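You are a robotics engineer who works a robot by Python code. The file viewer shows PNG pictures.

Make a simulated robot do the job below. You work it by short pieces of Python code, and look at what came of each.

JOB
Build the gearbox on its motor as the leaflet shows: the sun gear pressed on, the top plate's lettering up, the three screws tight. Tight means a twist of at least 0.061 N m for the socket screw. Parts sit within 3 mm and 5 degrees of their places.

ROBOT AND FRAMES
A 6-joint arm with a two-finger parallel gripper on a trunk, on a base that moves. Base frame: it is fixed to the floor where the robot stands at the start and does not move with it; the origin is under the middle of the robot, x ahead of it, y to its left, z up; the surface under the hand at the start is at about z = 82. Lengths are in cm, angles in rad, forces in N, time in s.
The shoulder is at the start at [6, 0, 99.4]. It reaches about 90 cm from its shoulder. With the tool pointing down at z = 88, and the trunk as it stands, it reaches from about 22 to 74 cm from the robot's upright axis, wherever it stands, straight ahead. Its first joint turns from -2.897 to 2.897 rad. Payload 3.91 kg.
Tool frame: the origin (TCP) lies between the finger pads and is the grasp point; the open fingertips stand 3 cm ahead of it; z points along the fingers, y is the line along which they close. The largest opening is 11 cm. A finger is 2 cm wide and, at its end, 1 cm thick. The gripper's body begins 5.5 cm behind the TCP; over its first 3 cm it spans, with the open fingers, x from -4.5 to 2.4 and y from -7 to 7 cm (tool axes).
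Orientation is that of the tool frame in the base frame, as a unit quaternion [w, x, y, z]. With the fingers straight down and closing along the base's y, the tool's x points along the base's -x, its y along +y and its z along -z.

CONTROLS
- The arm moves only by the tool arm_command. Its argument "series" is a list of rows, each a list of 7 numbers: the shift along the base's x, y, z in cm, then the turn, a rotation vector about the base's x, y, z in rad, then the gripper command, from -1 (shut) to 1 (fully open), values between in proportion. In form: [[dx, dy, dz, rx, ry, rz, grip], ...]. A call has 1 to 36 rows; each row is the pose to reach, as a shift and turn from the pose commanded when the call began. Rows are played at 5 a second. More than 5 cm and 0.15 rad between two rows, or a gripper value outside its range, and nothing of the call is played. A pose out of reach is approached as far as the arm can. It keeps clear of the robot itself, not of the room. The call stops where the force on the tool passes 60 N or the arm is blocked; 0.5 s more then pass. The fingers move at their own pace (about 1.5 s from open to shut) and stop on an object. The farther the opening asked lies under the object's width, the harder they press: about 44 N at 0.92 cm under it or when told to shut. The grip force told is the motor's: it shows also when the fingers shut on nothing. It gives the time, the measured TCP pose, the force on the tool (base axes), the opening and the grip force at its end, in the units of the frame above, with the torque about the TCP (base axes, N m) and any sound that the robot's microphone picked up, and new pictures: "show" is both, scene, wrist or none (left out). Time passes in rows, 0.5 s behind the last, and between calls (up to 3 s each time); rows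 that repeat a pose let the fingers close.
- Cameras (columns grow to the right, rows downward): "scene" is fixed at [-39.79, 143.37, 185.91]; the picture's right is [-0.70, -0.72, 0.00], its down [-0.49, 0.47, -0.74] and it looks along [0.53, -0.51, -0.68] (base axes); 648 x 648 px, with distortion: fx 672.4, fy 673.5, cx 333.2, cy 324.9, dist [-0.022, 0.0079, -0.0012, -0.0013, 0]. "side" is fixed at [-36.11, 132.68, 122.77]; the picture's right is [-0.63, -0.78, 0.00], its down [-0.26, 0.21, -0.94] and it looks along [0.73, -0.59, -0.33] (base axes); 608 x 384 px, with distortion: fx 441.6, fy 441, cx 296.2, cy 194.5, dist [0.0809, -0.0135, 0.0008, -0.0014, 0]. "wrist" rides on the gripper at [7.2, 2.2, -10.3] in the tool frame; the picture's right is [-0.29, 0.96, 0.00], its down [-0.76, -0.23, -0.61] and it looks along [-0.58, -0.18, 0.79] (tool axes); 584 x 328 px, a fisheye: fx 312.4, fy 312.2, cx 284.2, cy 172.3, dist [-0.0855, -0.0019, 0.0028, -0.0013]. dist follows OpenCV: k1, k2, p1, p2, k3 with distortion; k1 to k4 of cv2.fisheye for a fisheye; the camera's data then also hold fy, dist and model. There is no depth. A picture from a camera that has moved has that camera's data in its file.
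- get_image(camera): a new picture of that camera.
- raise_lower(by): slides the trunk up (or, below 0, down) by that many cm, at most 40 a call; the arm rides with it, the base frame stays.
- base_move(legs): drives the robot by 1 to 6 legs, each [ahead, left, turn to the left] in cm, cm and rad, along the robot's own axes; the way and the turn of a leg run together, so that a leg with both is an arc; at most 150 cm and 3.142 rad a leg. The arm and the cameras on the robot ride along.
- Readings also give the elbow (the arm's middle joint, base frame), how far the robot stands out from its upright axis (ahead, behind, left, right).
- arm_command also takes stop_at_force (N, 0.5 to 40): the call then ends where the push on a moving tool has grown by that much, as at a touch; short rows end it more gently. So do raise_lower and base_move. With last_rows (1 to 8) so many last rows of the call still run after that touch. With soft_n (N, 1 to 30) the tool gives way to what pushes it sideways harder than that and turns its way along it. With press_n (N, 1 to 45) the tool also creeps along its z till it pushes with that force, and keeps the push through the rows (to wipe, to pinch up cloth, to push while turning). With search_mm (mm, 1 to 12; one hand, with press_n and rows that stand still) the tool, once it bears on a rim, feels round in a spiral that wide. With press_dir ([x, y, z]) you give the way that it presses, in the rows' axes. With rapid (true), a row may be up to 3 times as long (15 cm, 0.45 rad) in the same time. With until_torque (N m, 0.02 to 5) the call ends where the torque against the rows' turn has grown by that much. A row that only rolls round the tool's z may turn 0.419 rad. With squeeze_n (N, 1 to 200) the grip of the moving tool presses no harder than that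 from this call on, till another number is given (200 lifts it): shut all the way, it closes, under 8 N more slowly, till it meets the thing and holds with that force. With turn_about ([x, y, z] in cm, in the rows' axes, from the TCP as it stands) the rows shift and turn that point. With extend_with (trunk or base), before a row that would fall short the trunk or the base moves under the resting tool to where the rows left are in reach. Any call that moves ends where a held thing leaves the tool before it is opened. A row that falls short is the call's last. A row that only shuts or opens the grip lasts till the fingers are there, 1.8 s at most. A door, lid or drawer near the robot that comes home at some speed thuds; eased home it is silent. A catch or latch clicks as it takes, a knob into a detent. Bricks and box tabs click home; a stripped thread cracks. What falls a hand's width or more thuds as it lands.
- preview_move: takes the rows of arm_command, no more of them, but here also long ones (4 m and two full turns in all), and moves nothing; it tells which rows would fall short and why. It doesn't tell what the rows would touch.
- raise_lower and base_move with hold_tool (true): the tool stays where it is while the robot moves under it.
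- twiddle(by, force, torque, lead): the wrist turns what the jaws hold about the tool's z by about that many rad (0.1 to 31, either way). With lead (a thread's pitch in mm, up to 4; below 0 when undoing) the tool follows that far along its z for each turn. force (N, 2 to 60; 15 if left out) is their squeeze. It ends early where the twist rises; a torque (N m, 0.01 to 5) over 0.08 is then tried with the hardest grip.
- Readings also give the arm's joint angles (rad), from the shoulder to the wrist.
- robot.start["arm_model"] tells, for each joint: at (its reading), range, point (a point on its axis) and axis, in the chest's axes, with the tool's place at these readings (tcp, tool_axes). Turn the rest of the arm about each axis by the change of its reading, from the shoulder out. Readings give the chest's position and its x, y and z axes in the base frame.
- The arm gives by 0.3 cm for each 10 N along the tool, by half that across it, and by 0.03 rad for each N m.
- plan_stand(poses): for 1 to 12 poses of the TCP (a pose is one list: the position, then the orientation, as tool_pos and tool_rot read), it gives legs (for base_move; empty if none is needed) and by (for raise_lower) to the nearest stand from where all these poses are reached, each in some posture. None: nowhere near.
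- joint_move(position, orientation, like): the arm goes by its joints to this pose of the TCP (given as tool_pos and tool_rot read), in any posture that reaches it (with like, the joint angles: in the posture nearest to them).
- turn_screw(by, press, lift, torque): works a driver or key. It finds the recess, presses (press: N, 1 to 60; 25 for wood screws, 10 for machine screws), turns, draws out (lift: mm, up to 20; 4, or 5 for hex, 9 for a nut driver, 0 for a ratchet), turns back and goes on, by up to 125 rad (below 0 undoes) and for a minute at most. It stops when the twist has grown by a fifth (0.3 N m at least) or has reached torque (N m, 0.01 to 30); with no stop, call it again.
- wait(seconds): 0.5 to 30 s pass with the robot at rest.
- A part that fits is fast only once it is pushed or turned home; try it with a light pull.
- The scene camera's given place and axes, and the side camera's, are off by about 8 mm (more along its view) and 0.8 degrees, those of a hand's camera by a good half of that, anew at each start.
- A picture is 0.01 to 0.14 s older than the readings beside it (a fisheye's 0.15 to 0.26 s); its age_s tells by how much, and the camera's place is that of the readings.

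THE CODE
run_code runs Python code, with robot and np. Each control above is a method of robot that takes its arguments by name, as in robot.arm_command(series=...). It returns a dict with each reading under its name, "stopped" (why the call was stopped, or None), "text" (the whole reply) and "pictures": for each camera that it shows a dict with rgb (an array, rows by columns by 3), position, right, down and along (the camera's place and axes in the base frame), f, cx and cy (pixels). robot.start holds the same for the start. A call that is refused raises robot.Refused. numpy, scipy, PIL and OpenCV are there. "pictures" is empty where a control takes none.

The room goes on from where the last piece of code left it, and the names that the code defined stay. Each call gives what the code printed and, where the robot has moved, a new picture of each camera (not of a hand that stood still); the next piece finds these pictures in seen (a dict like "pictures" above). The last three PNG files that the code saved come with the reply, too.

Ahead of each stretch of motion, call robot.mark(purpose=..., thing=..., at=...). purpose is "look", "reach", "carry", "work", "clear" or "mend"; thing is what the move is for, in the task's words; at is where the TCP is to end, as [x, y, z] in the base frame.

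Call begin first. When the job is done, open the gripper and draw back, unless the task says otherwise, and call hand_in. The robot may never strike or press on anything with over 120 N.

Request:
begin()

```text
The code runs in /workdir/runs/start0.
clock: 0.0
tool_pos: [27.53, 29.75, 110.83]
tool_rot: [-0.001, 0.0, 1.0, -0.002]
force: [-0.2, -0.1, 0.0]
moment: [0.03, 0.03, 0.0]
width: 11.0
grip_force: 0.2
joint angles: [-0.946, 0.173, 0.0, 1.438, 0.0, 1.531, 0.946]
elbow: [8.03, 2.68, 135.67]
trunk travel left (down, up): [-43.4, 15.6]
robot x, y, heading: [-0.08, 0.07, 0.004]
stands out: [32.9, 29.6, 36.9, 29.6]
chest position: [0.02, 0.17, 99.45]
chest axes: [[1.0, 0.0, -0.0001], [0.0, 1.0, -0.001], [0.0001, 0.001, 1.0]]
at 0 s; pictures: scene, wrist, side
```

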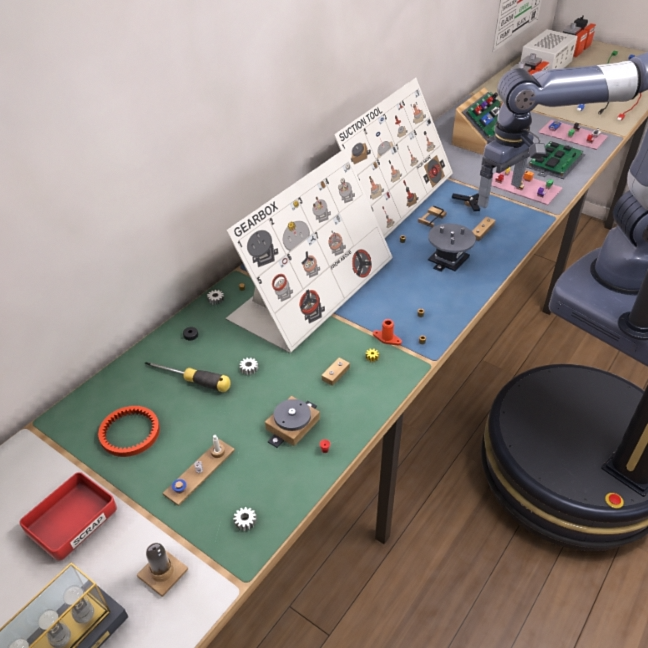

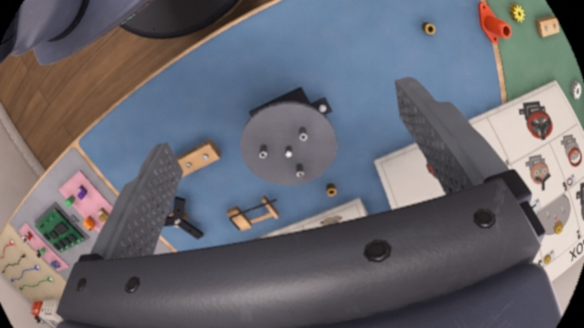

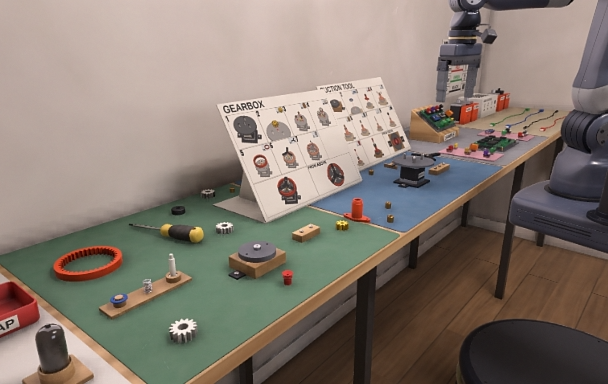

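```python
import cv2, pprint
from PIL import Image
s=robot.start
for k,v in s.items():
    if k!='pictures': print(k, v)
for c,p in s['pictures'].items():
    print(c,{k:v for k,v in p.items() if k!='rgb'})
def crop(p,box,sc,name):
    im=Image.fromarray(p['rgb'] if isinstance(p,dict) else p).crop(box)
    im=im.resize((int(im.width*sc),int(im.height*sc)),Image.LANCZOS); im.save(name)
P=s['pictures']
crop(P['scene'],(220,140,400,360),5,'a.png')
crop(P['side'],(210,80,370,230),6,'b.png')
crop(P['scene'],(80,270,440,560),3,'c.png')
```

```text
stopped None
text clock: 0.0
tool_pos: [27.53, 29.75, 110.83]
tool_rot: [-0.001, 0.0, 1.0, -0.002]
force: [-0.2, -0.1, 0.0]
moment: [0.03, 0.03, 0.0]
width: 11.0
grip_force: 0.2
joint angles: [-0.946, 0.173, 0.0, 1.438, 0.0, 1.531, 0.946]
elbow: [8.03, 2.68, 135.67]
trunk travel left (down, up): [-43.4, 15.6]
robot x, y, heading: [-0.08, 0.07, 0.004]
stands out: [32.9, 29.6, 36.9, 29.6]
chest position: [0.02, 0.17, 99.45]
chest axes: [[1.0, 0.0, -0.0001], [0.0, 1.0, -0.001], [0.0001, 0.001, 1.0]]
clock 0.0
tool_pos [27.53, 29.75, 110.83]
tool_rot [-0.001, 0.0, 1.0, -0.002]
force [-0.2, -0.1, 0.0]
moment [0.03, 0.03, 0.0]
width 11.0
grip_force 0.2
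joint angles [-0.946, 0.173, 0.0, 1.438, 0.0, 1.531, 0.946]
elbow [8.03, 2.68, 135.67]
trunk travel left (down, up) [-43.4, 15.6]
robot x, y, heading [-0.08, 0.07, 0.004]
stands out [32.9, 29.6, 36.9, 29.6]
chest position [0.02, 0.17, 99.45]
chest axes [[1.0, 0.0, -0.0001], [0.0, 1.0, -0.001], [0.0001, 0.001, 1.0]]
arm_model {'at': [-0.9451, 0.17209, 0.0, 1.43815, 0.0, 1.53118, 0.9451], 'range': [[-2.86234, 2.86234], [-1.46608, 2.05949], [0.0, 0.0], [0.03491, 2.6529], [-2.86234, 2.86234], [-2.00713, 2.00713], [-3.00197, 3.00197]], 'point': [[5.99, -0.08, -16.55], [5.99, -0.1, 0.02], [7.09, 1.41, 10.78], [7.91, 2.53, 36.4], [14.13, 11.14, 32.98], [27.5, 29.65, 32.1], [27.5, 29.65, 25.1]], 'axis': [[0.0001, 0.001, -1.0], [-0.8106, 0.5857, 0.0005], [0.0, 0.0, 0.0], [-0.8106, 0.5857, 0.0005], [0.5852, 0.81, -0.0387], [-0.8106, 0.5857, 0.0004], [0.0002, 0.001, -1.0]], 'slides': [False, False, False, False, False, False, False], 'tcp': [27.51, 29.67, 11.6], 'tool_axes': [[-1.0, 0.0, -0.0002], [0.0, 1.0, 0.001], [0.0002, 0.001, -1.0]]}
scene {'position': array([-39.79, 143.37, 185.91]), 'right': array([-0.6956, -0.7184,  0.    ]), 'down': array([-0.4856,  0.4701, -0.7371]), 'along': array([ 0.5295, -0.5127, -0.6758]), 'f': 672.4, 'cx': 333.2, 'cy': 324.9, 'fy': 673.5, 'dist': array([-0.022 ,  0.0079, -0.0012, -0.0013,  0.    ]), 'model': 'radial', 'age_s': 0.121}
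wrist {'position': array([ 20.29,  31.96, 121.12]), 'right': array([ 2.898e-01,  9.571e-01, -7.000e-04]), 'down': array([ 0.7597, -0.2296,  0.6085]), 'along': array([ 0.5822, -0.1769, -0.7936]), 'f': 312.4, 'cx': 284.2, 'cy': 172.3, 'fy': 312.2, 'dist': array([-0.0855, -0.0019,  0.0028, -0.0013]), 'model': 'fisheye', 'age_s': 0.211}
side {'position': array([-36.11, 132.68, 122.77]), 'right': array([-0.6281, -0.7782,  0.    ]), 'down': array([-0.2575,  0.2079, -0.9437]), 'along': array([ 0.7343, -0.5927, -0.3309]), 'f': 441.6, 'cx': 296.2, 'cy': 194.5, 'fy': 441.0, 'dist': array([ 0.0809, -0.0135,  0.0008, -0.0014,  0.    ]), 'model': 'radial', 'age_s': 0.113}
at 0 s; pictures: a.png, b.png, c.png
```

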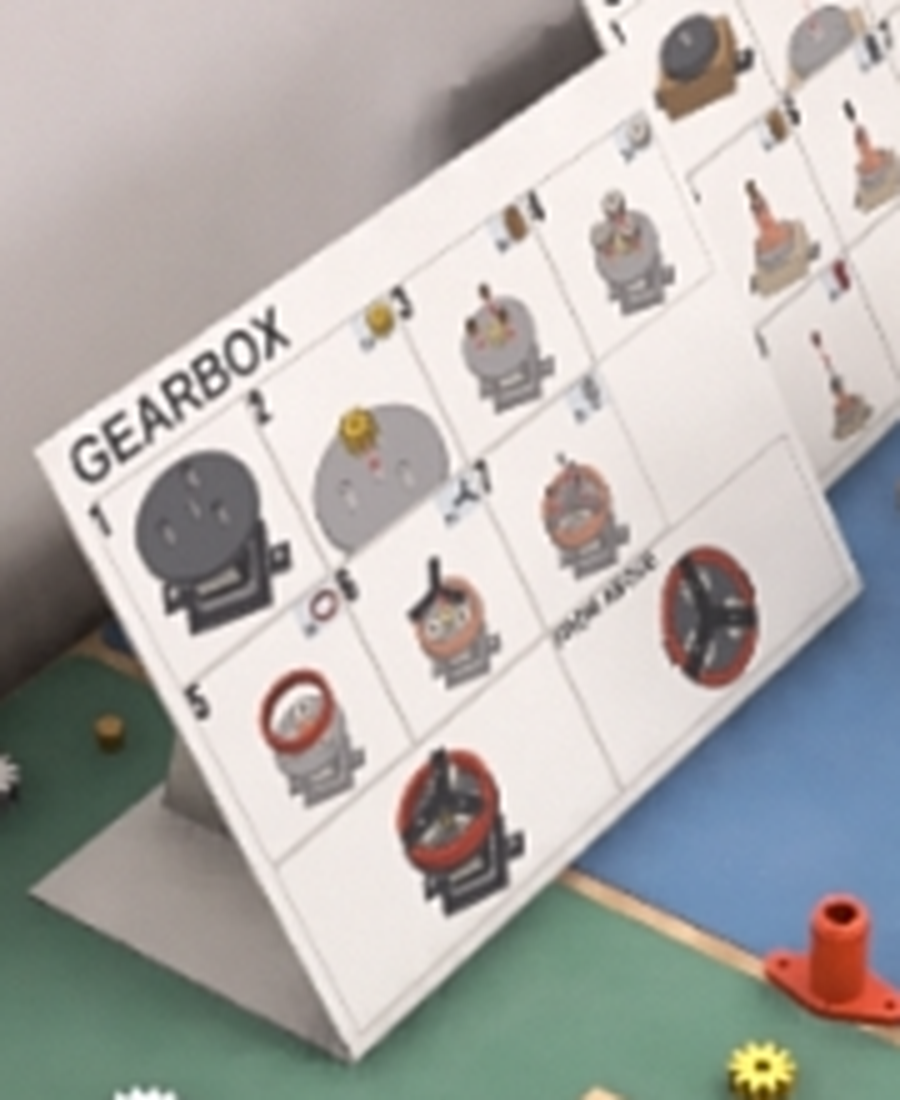

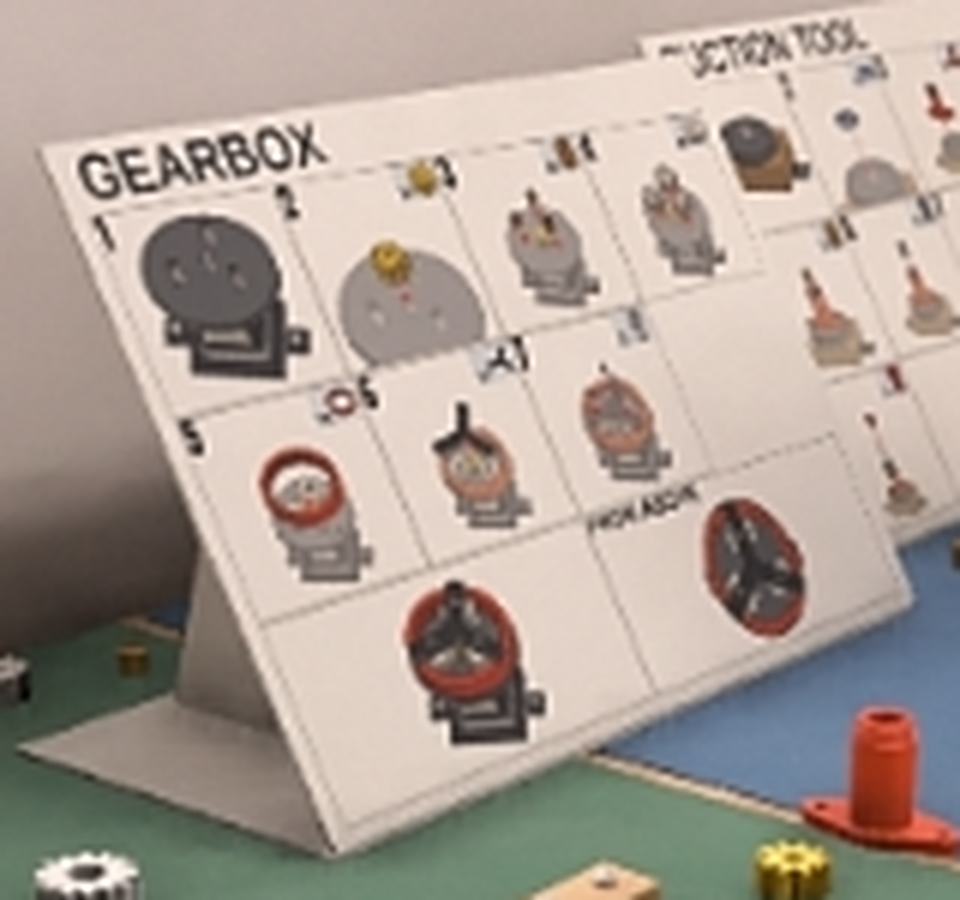

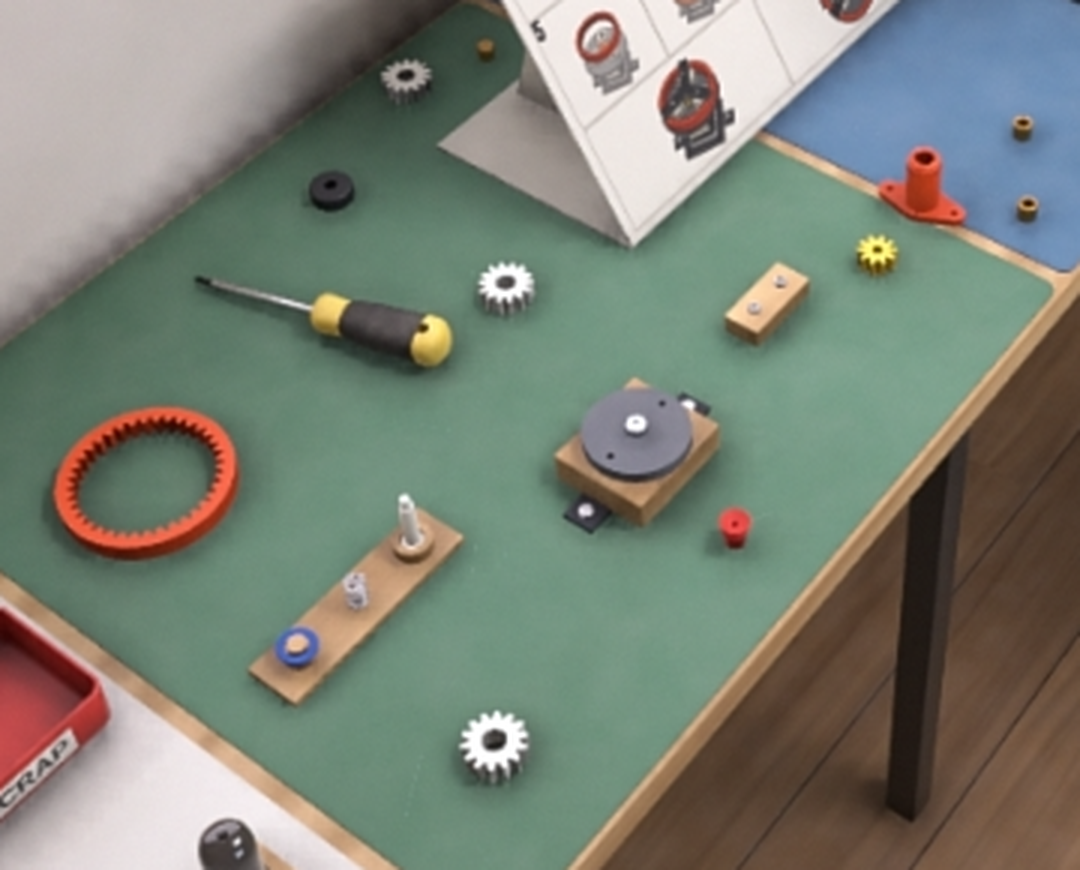

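```python
from scipy.spatial.transform import Rotation as Rot
def avg(cam,n=8):
    ps=[]
    for i in range(n):
        r=robot.get_image(camera=cam); ps.append(r['pictures'][cam])
    p=dict(ps[-1]); p['rgbf']=np.mean([q['rgb'].astype(np.float32) for q in ps],0); p['rgb']=np.clip(p['rgbf']+.5,0,255).astype(np.uint8); return p
def KD(p):
    return np.array([[p['f'],0,p['cx']],[0,p['fy'],p['cy']],[0,0,1.]]),np.array(p['dist'],float)
def CR(p): return np.array([p['right'],p['down'],p['along']],float).T
def ray(p,uv):
    K,D=KD(p); uv=np.array(uv,float).reshape(-1,1,2)
    if p['model']=='fisheye': n=cv2.fisheye.undistortPoints(uv,K,D)
    else: n=cv2.undistortPoints(uv,K,D)
    n=n.reshape(-1,2); d=np.c_[n,np.ones(len(n))]@CR(p).T
    return d/np.linalg.norm(d,axis=1)[:,None]
def bp(p,uv,z):
    d=ray(p,uv); o=np.array(p['position'],float); t=(z-o[2])/d[:,2]
    return np.squeeze(o+d*t[:,None])
def proj(p,X):
    K,D=KD(p); Xc=(np.array(X,float).reshape(-1,3)-np.array(p['position']))@CR(p)
    if p['model']=='fisheye': uv,_=cv2.fisheye.projectPoints(Xc.reshape(-1,1,3),np.zeros(3),np.zeros(3),K,D)
    else: uv,_=cv2.projectPoints(Xc.reshape(-1,1,3),np.zeros(3),np.zeros(3),K,D)
    return np.squeeze(uv)
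def tri(obs):
    A=np.zeros((3,3));b=np.zeros(3)
    for p,uv in obs:
        d=ray(p,uv)[0];M=np.eye(3)-np.outer(d,d);A+=M;b+=M@np.array(p['position'])
    X=np.linalg.solve(A,b)
    return X,[np.round(proj(p,X)-uv,1) for p,uv in obs]
np.set_printoptions(precision=3,suppress=True)
import time
t=time.time()
S0=avg('scene',10);D0=avg('side',10);W0=avg('wrist',10)
print(time.time()-t, robot.get_image(camera='wrist')['text'])
crop(S0,(380,170,520,290),7,'a.png')
crop(D0,(330,130,470,240),7,'b.png')
crop(W0,(140,60,380,260),4.5,'c.png')
```

```text
14.723419904708862 taken
at 0 s; pictures: a.png, b.png, c.png
```

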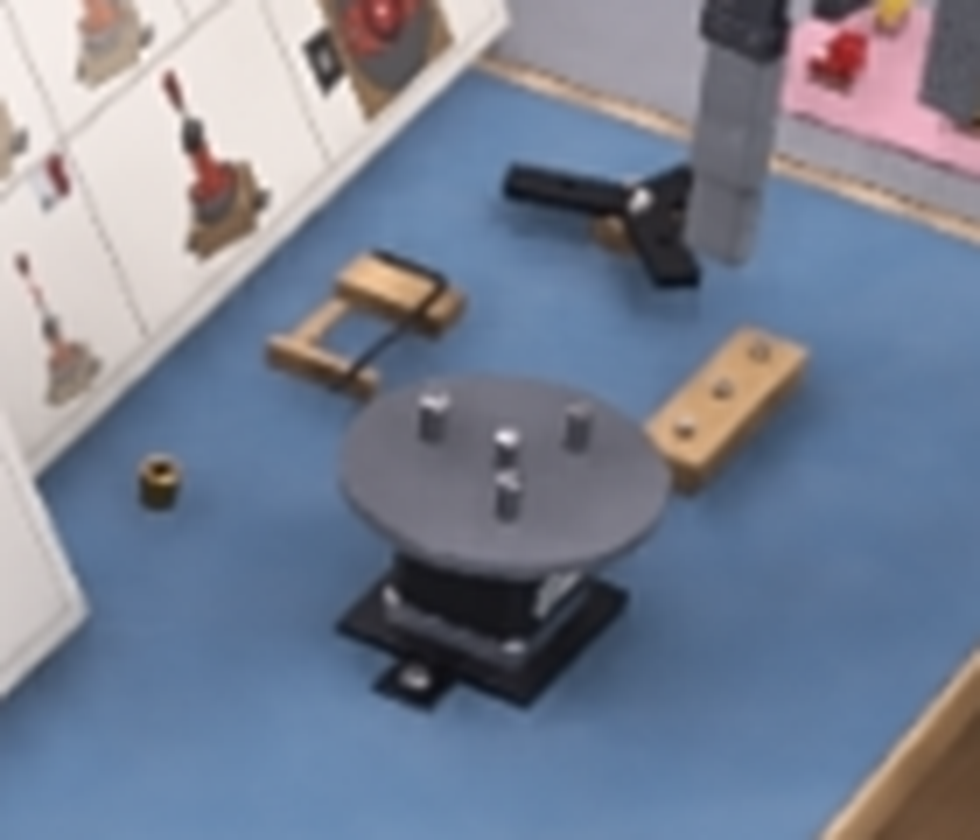

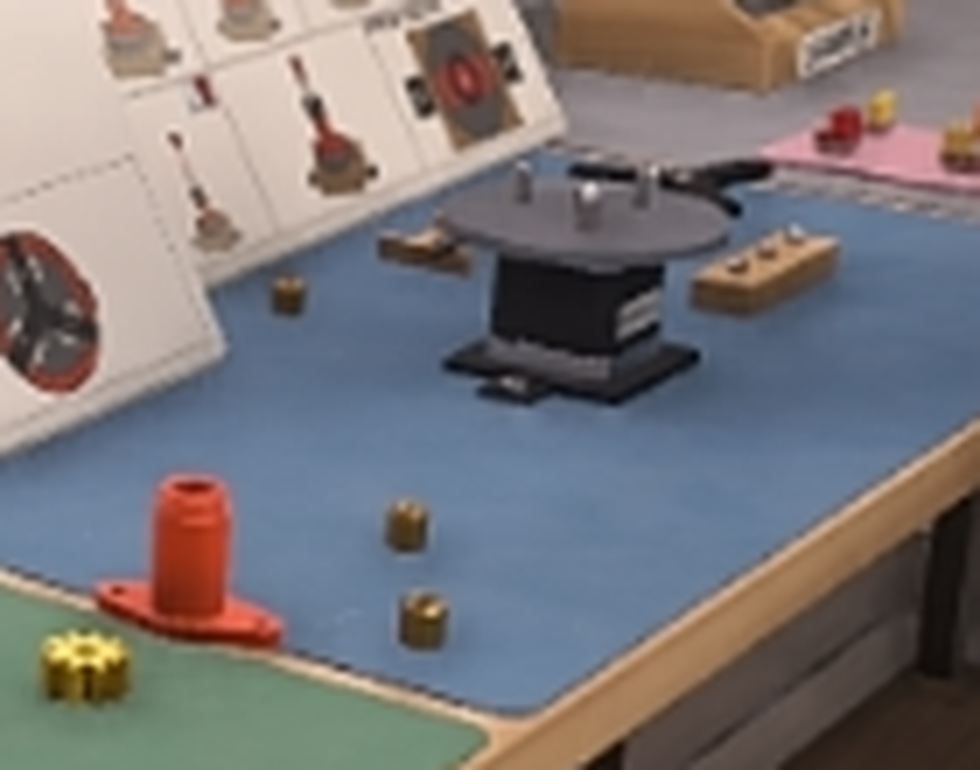

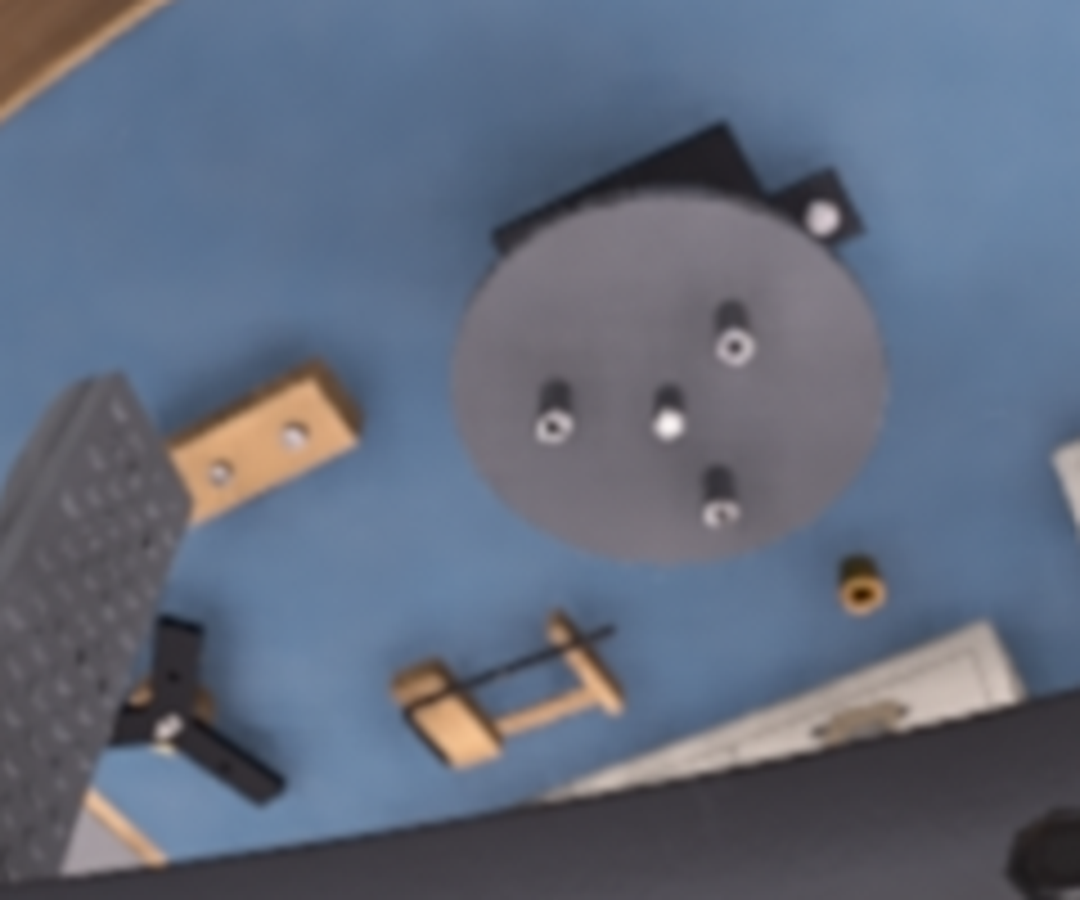

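```python
items={'sun':[(S0,(372.5,352.5)),(D0,(342,223.5)),(W0,(518,13))],
'bushA':[(S0,(420.5,311)),(D0,(388,203)),(W0,(430,29))],
'bushB':[(S0,(422,338)),(D0,(390,216))],
'bushC':[(S0,(402.3,236.5)),(D0,(370.8,170)),(W0,(331,191.5))],
'bushD':[(S0,(241.5,285)),(D0,(232,188.5))],
'pl1':[(S0,(248.5,364)),(D0,(224.5,225))],
'pl2':[(S0,(244.5,516.5)),(D0,(183,326))],
'pl3':[(S0,(215,295)),(D0,(208,190.5))],
'ring':[(S0,(128,428)),(D0,(88,260))],
'shaft':[(S0,(452,232.5)),(W0,(288,153.7))],
'post1':[(S0,(441.5,227)),(W0,(299.7,173.3)),(D0,(404.3,153.3))],
'post2':[(S0,(462.3,228)),(W0,(262.3,154.3)),(D0,(422,154))],
'post3':[(S0,(452.2,238.2)),(W0,(302.7,136.5))],
'topplate':[(S0,(471,198)),(W0,(176.5,220.7))],
'screw1':[(S0,(477.3,231)),(W0,(204.8,156.3)),(D0,(435,167.3))],
'screw2':[(S0,(482.7,225)),(W0,(188.3,164.5)),(D0,(439.3,165))],
'bolt':[(S0,(439,266.3)),(W0,(322.3,107.7)),(D0,(403,184))],
}
for k,o in items.items():
    X,e=tri(o); print(k,X,e, 'z83:',bp(o[0][0],o[0][1],83))
for nm,uv in {'leaf BL':(291,351),'leaf BR':(392,257),'foot':(226,318),'edge1':(248,588),'edge2':(438,365),'edge3':(557,216),'wall1':(30,425),'wall2':(237,268),'leaf2 BR':(453,173)}.items():
    print(nm,bp(S0,uv,82))
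print(tri([(S0,(227,230)),(D0,(216.5,104))]),tri([(S0,(348,147)),(D0,(326,87))]),tri([(S0,(415,78)),(D0,(381,77))]))
crop(W0,(440,0,584,164),6,'a.png')
crop(S0,(170,220,330,380),6,'b.png')
crop(D0,(150,150,290,260),7,'c.png')
```

```text
sun [28.52  66.483 83.774] [array([-3.4,  0.2]), array([ 2.7, -0.6]), array([-0.7, -1. ])] z83: [28.559 65.325 83.   ]
bushA [30.411 48.491 83.768] [array([-3.4, -0.9]), array([2.3, 0.1]), array([-0.9, -1.9])] z83: [30.178 47.446 83.   ]
bushB [23.756 55.637 84.204] [array([-3., -0.]), array([ 2.9, -0. ])] z83: [24.042 54.127 83.   ]
bushC [52.887 29.697 84.047] [array([-3.5, -0.9]), array([ 2.4, -0.2]), array([-0.5, -2. ])] z83: [52.933 28.144 83.   ]
bushD [66.252 72.308 83.47 ] [array([-2.7,  0.8]), array([ 2.4, -0.5])] z83: [66.53 71.32 83.  ]
pl1 [43.847 87.89  84.044] [array([-2.3,  0.8]), array([ 2.3, -0.5])] z83: [44.546 86.819 83.   ]
pl2 [ 15.71  111.117  84.171] [array([-1.7,  0.9]), array([ 2.2, -0.8])] z83: [ 16.288 110.424  83.   ]
pl3 [66.749 79.562 84.285] [array([-2.3,  0.8]), array([ 2.1, -0.5])] z83: [67.954 78.196 83.   ]
ring [ 46.881 115.154  83.459] [array([-2.1,  1.4]), array([ 2.6, -1. ])] z83: [ 47.283 114.551  83.   ]
shaft [39.354 26.384 90.729] [array([-1.7, -1.8]), array([-2. , -4.9])] z83: [44.938 17.217 83.   ]
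post1 [42.764 27.03  90.865] [array([-3.5, -1.4]), array([-0.6, -2.7]), array([2.5, 0.1])] z83: [48.524 17.224 83.   ]
post2 [38.967 23.568 90.777] [array([-3.7, -1.3]), array([-0.3, -2. ]), array([2.8, 0.3])] z83: [44.329 13.556 83.   ]
post3 [37.508 28.642 90.986] [array([-1.6, -1.6]), array([-2. , -4.5])] z83: [43.262 19.242 83.   ]
topplate [49.884  3.649 86.134] [array([-1.1, -1.8]), array([-0.8, -3.3])] z83: [51.903 -0.225 83.   ]
screw1 [40.635 13.69  84.5  ] [array([-3.5, -1.8]), array([-0.1, -2.1]), array([2.7, 0.5])] z83: [40.663 11.781 83.   ]
screw2 [41.19  10.586 84.608] [array([-3.4, -1.6]), array([-0. , -1.8]), array([2.7, 0.5])] z83: [41.366  8.433 83.   ]
bolt [38.799 31.614 83.179] [array([-3.6, -1.3]), array([-0.5, -1.9]), array([2.6, 0.4])] z83: [37.975 31.18  83.   ]
leaf BL [41.986 77.075 82.   ]
leaf BR [49.629 35.748 82.   ]
foot [60.556 80.71  82.   ]
edge1 [  6.213 117.857  82.   ]
edge2 [16.798 57.214 82.   ]
edge3 [ 30.395 -11.455  82.   ]
wall1 [ 62.216 127.838  82.   ]
wall2 [73.682 67.219 82.   ]
leaf2 BR [65.261 -9.053 82.   ]
(array([ 56.007,  81.161, 108.649]), [array([-3.3,  0.9]), array([ 2.9, -0.5])]) (array([ 62.794,  40.348, 109.441]), [array([-3.6,  0.4]), array([ 2.9, -0.4])]) (array([ 78.843,  -2.612, 109.089]), [array([-2.9,  0.1]), array([ 2.2, -0.2])])
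at 0 s; pictures: a.png, b.png, c.png
```

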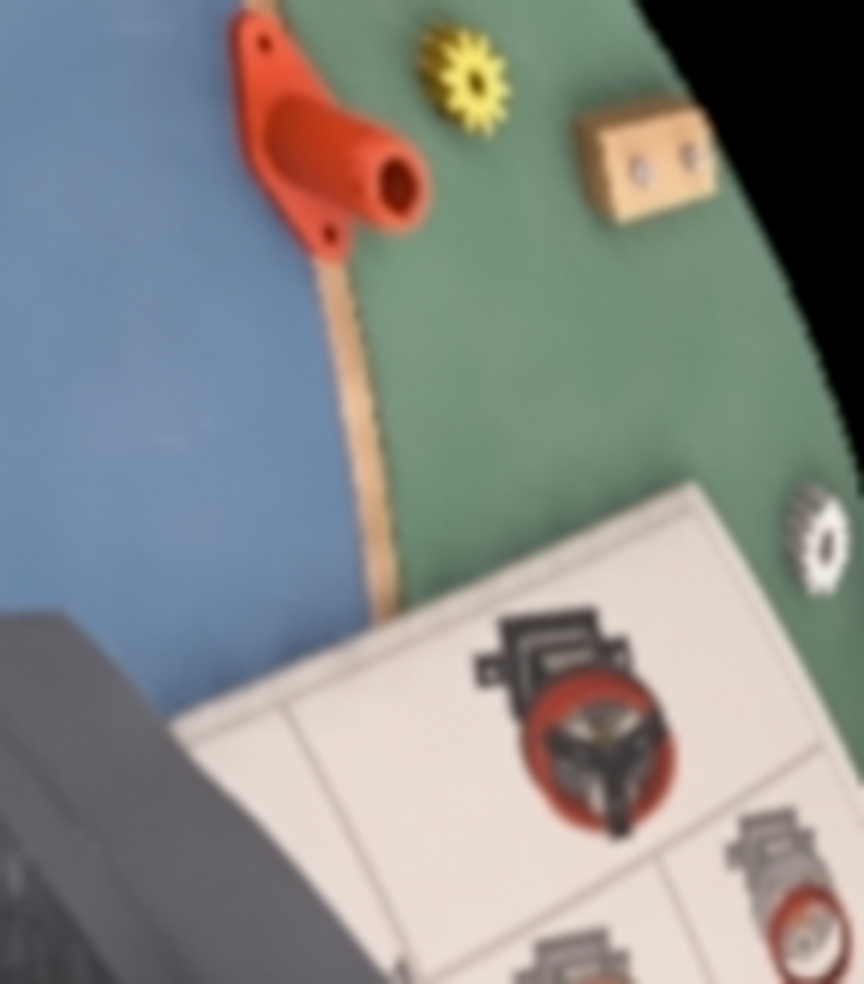

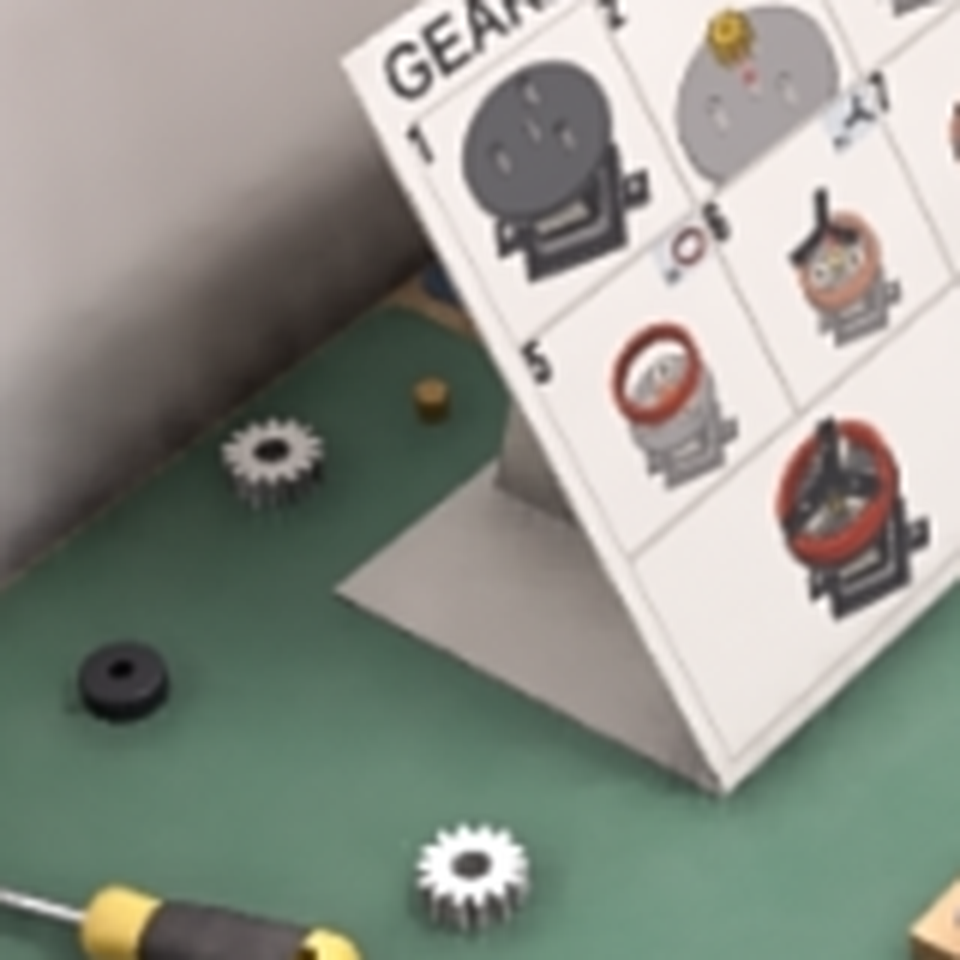

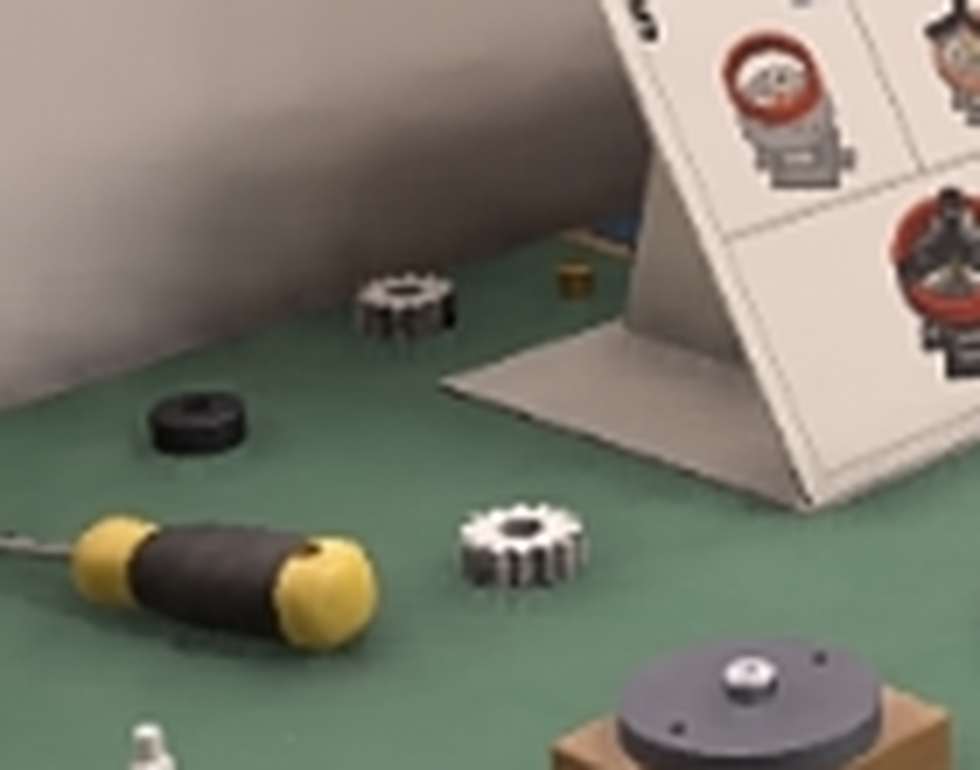

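```python
def ortho(p,c,z,half,ppc,name=None,grid=1.0,gain=1.0,gamma=1.0):
    # top view: picture right = -y , up = +x
    n=int(2*half*ppc); a=(np.arange(n)+.5)/ppc-half
    X=c[0]-a[:,None]+0*a[None,:]; Y=c[1]-a[None,:]+0*a[:,None]
    uv=proj(p,np.c_[X.ravel(),Y.ravel(),np.full(X.size,z)]).astype(np.float32).reshape(n,n,2)
    src=p.get('rgbf',p['rgb']).astype(np.float32)
    im=cv2.remap(src,uv[...,0],uv[...,1],cv2.INTER_CUBIC)
    im=np.clip(255*(np.clip(im*gain,0,255)/255)**gamma,0,255).astype(np.uint8).copy()
    if grid:
        for gx in np.arange(np.ceil((c[0]-half)/grid)*grid,c[0]+half,grid):
            r=int((c[0]+half-gx)*ppc); cv2.line(im,(0,r),(12,r),(0,255,0),1); cv2.putText(im,'%.1f'%gx,(14,r+4),0,0.4,(0,255,0),1)
            for gy in np.arange(np.ceil((c[1]-half)/grid)*grid,c[1]+half,grid):
                cv2.circle(im,(int((c[1]+half-gy)*ppc),r),1,(0,255,0),-1)
        for gy in np.arange(np.ceil((c[1]-half)/grid)*grid,c[1]+half,grid):
            cc=int((c[1]+half-gy)*ppc); cv2.line(im,(cc,0),(cc,12),(0,255,0),1); cv2.putText(im,'%.1f'%gy,(cc-14,24),0,0.4,(0,255,0),1)
    if name: Image.fromarray(im).save(name)
    return im
crop(W0,(0,0,584,328),2.5,'a.png')
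ortho(W0,(39.5,26),90.5,6,80,'b.png')
crop(S0,(460,40,648,400),3,'c.png')
print('leg',bp(S0,(383,541),0),bp(S0,(548,312),0))
print(tri([(S0,(397,420)),(D0,(366,270))]))
```

```text
leg [25.627 58.925  0.   ] [ 48.933 -67.886   0.   ]
(array([13.59 , 74.707, 81.168]), [array([-2.8,  0.1]), array([ 3. , -0.1])])
at 0 s; pictures: a.png, b.png, c.png
```

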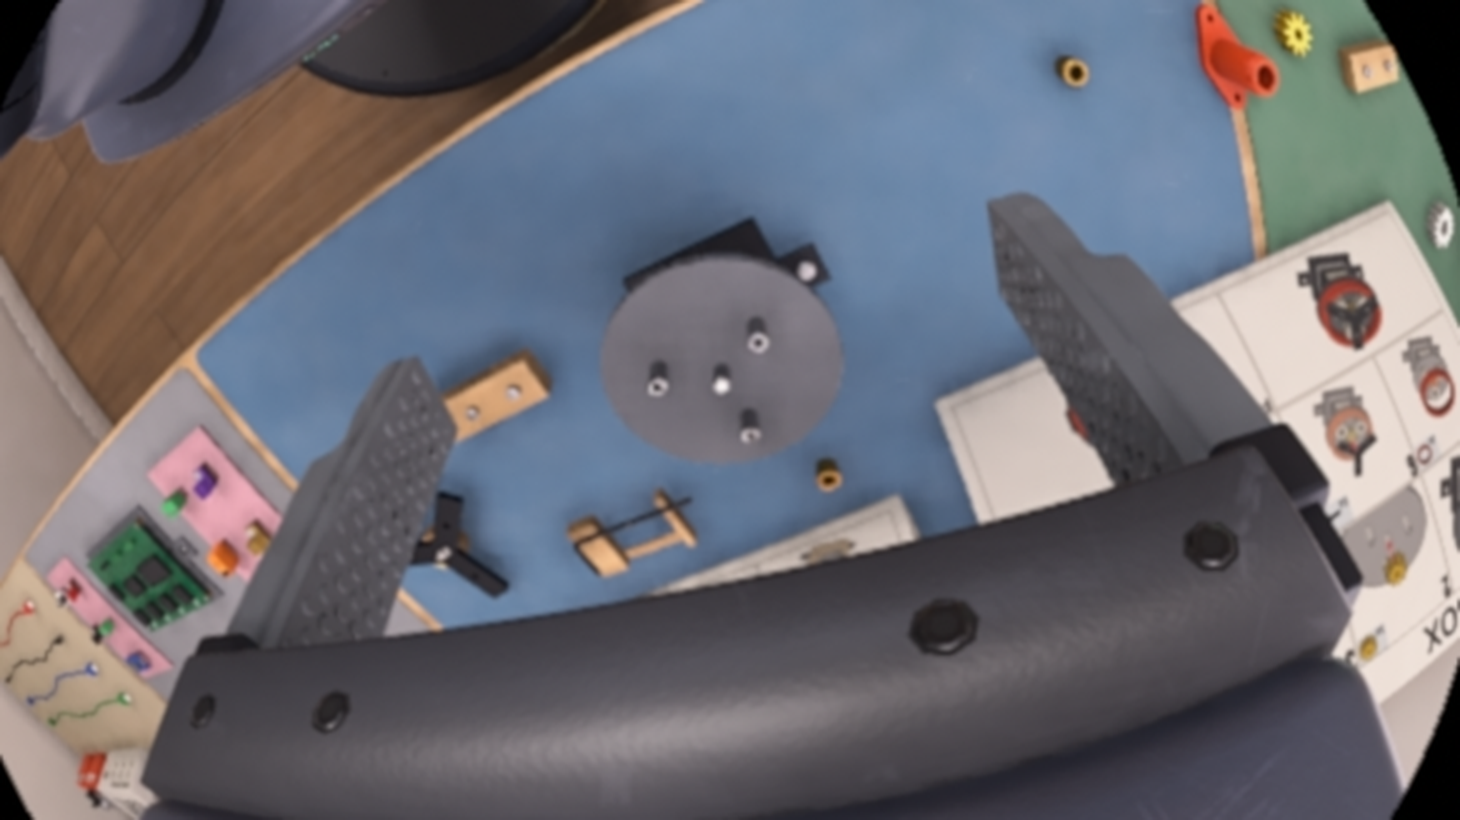

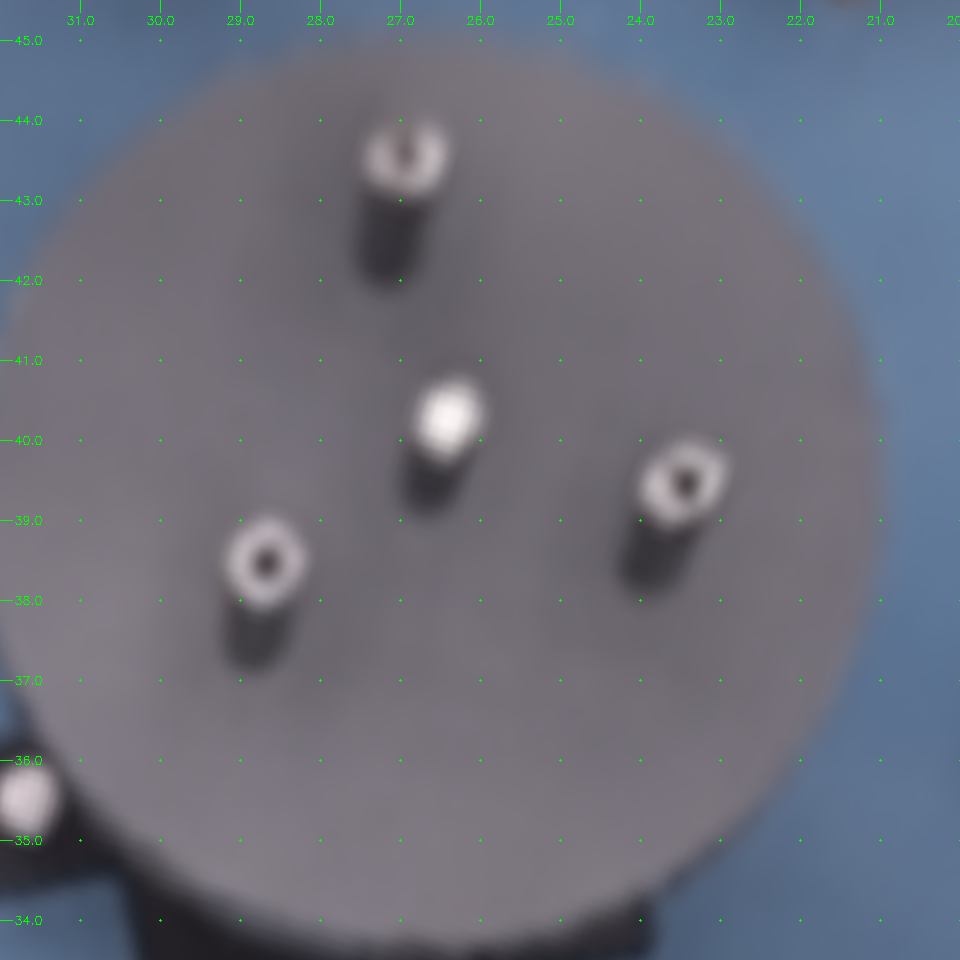

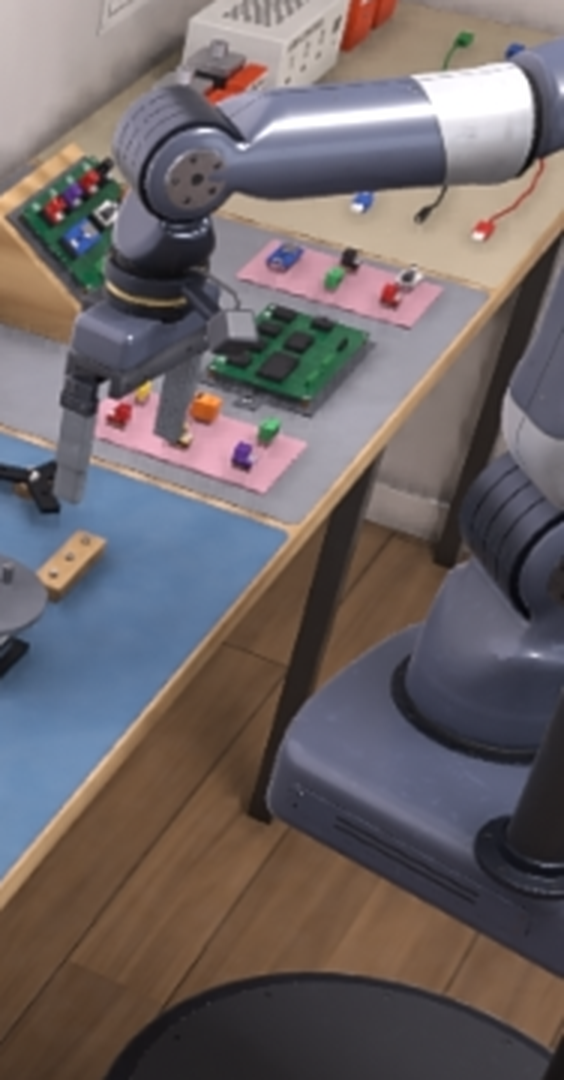

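```python
LOG=[]
def q2R(q): return Rot.from_quat([q[1],q[2],q[3],q[0]]).as_matrix()
def R2q(R):
    q=Rot.from_matrix(R).as_quat(); return [q[3],q[0],q[1],q[2]]
def orth(M):
    U,_,V=np.linalg.svd(M); return U@V
RD=np.diag([-1.,1,-1])
def Rz(a): return Rot.from_rotvec([0,0,a]).as_matrix()
def Ryaw(deg): return Rz(np.radians(deg))@RD
al=np.array([-0.5822,-0.1766,0.7936]); al/=np.linalg.norm(al)
ri=np.array([al[1],-al[0],0]); ri/=np.linalg.norm(ri)
RTC0=np.c_[ri,np.cross(al,ri),al]; TTC0=np.array([7.23,2.19,-10.3])
print(RTC0)
def toolpose(p):
    R=orth(CR(p))@RTC0.T; return np.array(p['position'])-R@TTC0,R
NV=np.array([0.983,0.184]);TV=np.array([-0.184,0.983])
def nt(p): return np.array([NV@np.array(p[:2]),TV@np.array(p[:2])])
def xy(n,t): return NV*n+TV*t
def snap(r,name,n=4):
    p=avg('wrist',n); p['r']={k:v for k,v in r.items() if k!='pictures'}; p['name']=name
    p['tp'],p['tR']=toolpose(p); LOG.append(p); V[name]=p
    print(name,'cam-tcp',p['tp'],'read',r['tool_pos'],'rot(cam)',np.degrees(Rot.from_matrix(p['tR']@RD.T).as_rotvec()),'rot(read)',np.degrees(Rot.from_matrix(q2R(r['tool_rot'])@RD.T).as_rotvec()),'w',r['width'],'gf',r['grip_force'],'F',r['force'],'stop',r['stopped'])
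    return p
V={}
snap(robot.start,'start',8)
robot.mark(purpose='reach',thing='sun gear',at=[28.5,66.5,85.5])
d=xy(-0.5,50)
r=robot.base_move(legs=[[float(d[0]),float(d[1]),0]])
print(r['text'])
p=snap(r,'stand1',8)
crop(p,(0,0,584,328),2.5,'a.png')
```

```text
[[-0.29  -0.759 -0.582]
 [ 0.957 -0.23  -0.177]
 [ 0.    -0.608  0.794]]
start cam-tcp [ 27.52   29.766 110.82 ] read [27.53, 29.75, 110.83] rot(cam) [-0.04   0.008  0.028] rot(read) [-0.229  0.115  0.   ] w 11.0 gf 0.2 F [-0.2, -0.1, 0.0] stop None
clock: 3.0
tool_pos: [18.13, 78.73, 110.98]
tool_rot: [0.0, 0.002, 1.0, -0.001]
force: [0.0, -0.6, 0.4]
moment: [0.04, -0.01, 0.02]
width: 11.0
grip_force: 0.1
joint angles: [-0.944, 0.171, 0.0, 1.438, 0.0, 1.532, 0.944]
elbow: [-1.62, 51.48, 135.71]
trunk travel left (down, up): [-43.4, 15.6]
robot x, y, heading: [-9.87, 49.25, 0.003]
stands out: [32.9, 29.6, 36.8, 29.6]
chest position: [-9.56, 48.96, 99.4]
chest axes: [[1.0, -0.0047, -0.0001], [0.0047, 1.0, -0.0007], [0.0001, 0.0007, 1.0]]
stand1 cam-tcp [ 18.117  78.486 110.816] read [18.13, 78.73, 110.98] rot(cam) [-0.073  0.056 -0.325] rot(read) [-0.115  0.    -0.229] w 11.0 gf 0.1 F [0.0, -0.6, 0.4] stop None
at 3 s; pictures: scene, wrist, side, a.png
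```

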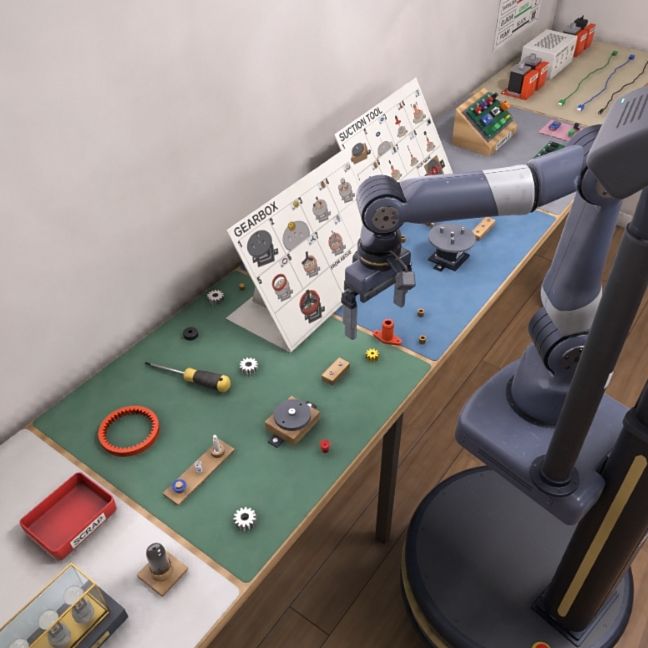

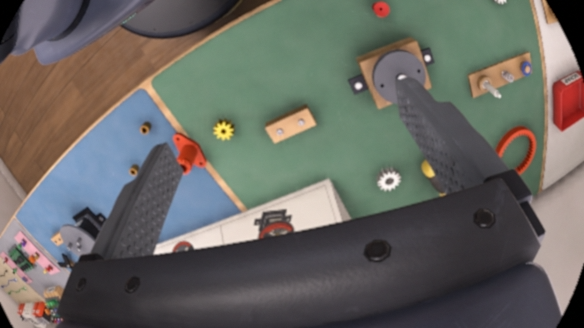

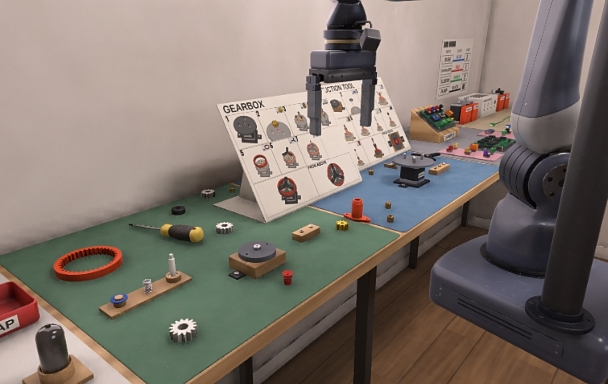

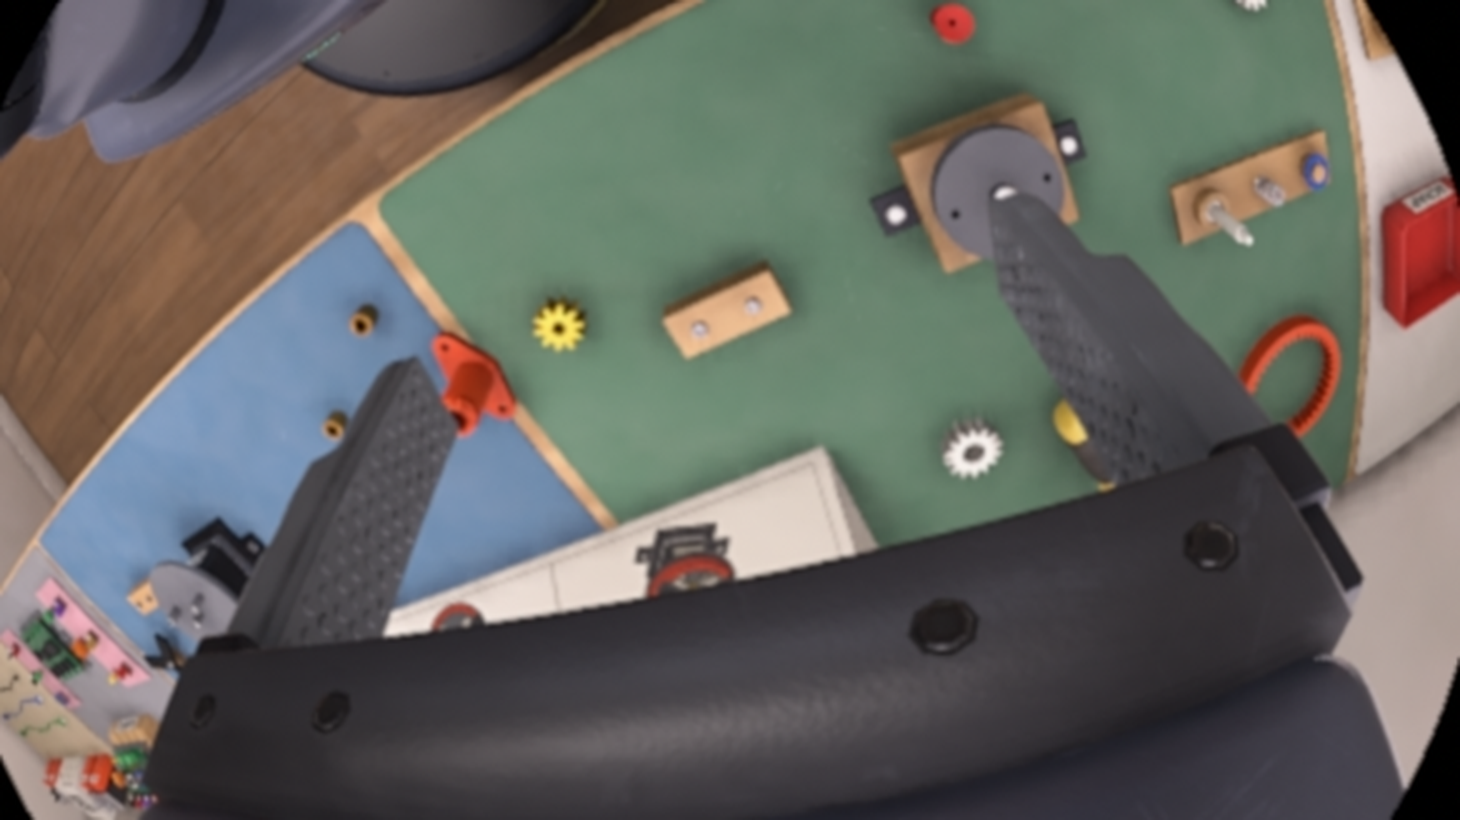

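```python
a,b=V['start'],V['stand1']
def u25(x,y): return ((x+.5)/2.5-.5,(y+.5)/2.5-.5)
for nm,u,v in [('sun',(1299,35),(559,328)),('s1',(1367,71),(700,329)),('s2',(1388,65),(752,306)),('leafBL',(1389,201),(822,446)),('bushA',(1075,72),(331,427)),('pl1',(1444,226),(973,453)),('rh1',(1210,18),(444,347)),('rh2',(1237,97),(503,409))]:
    print(nm,tri([(a,u25(*u)),(b,u25(*v))]))
ortho(b,(29.3,66.5),83.3,2.5,180,'a.png',grid=0.5)
ortho(b,(30,66.5),83.3,10,45,'b.png',grid=2)
crop(b,(90,60,500,270),3.5,'c.png')
```

```text
sun (array([28.59 , 66.446, 84.284]), [array([-0.2, -0.5]), array([0.3, 0.5])])
s1 (array([30.776, 73.911, 84.7  ]), [array([-0.1, -0.3]), array([0.1, 0.3])])
s2 (array([30.158, 76.975, 84.795]), [array([-0.1, -0.2]), array([0.1, 0.1])])
leafBL (array([41.675, 78.399, 83.447]), [array([-0.2, -0.5]), array([0.2, 0.5])])
bushA (array([30.339, 48.331, 84.151]), [array([-0.5, -1.2]), array([0.5, 0.8])])
pl1 (array([44.241, 87.747, 84.447]), [array([0., 0.]), array([-0. , -0.1])])
rh1 (array([27.842, 58.928, 83.49 ]), [array([-0.2, -0.5]), array([0.3, 0.4])])
rh2 (array([33.031, 60.479, 83.481]), [array([-0.1, -0.1]), array([0.1, 0.1])])
at 3 s; pictures: a.png, b.png, c.png
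```

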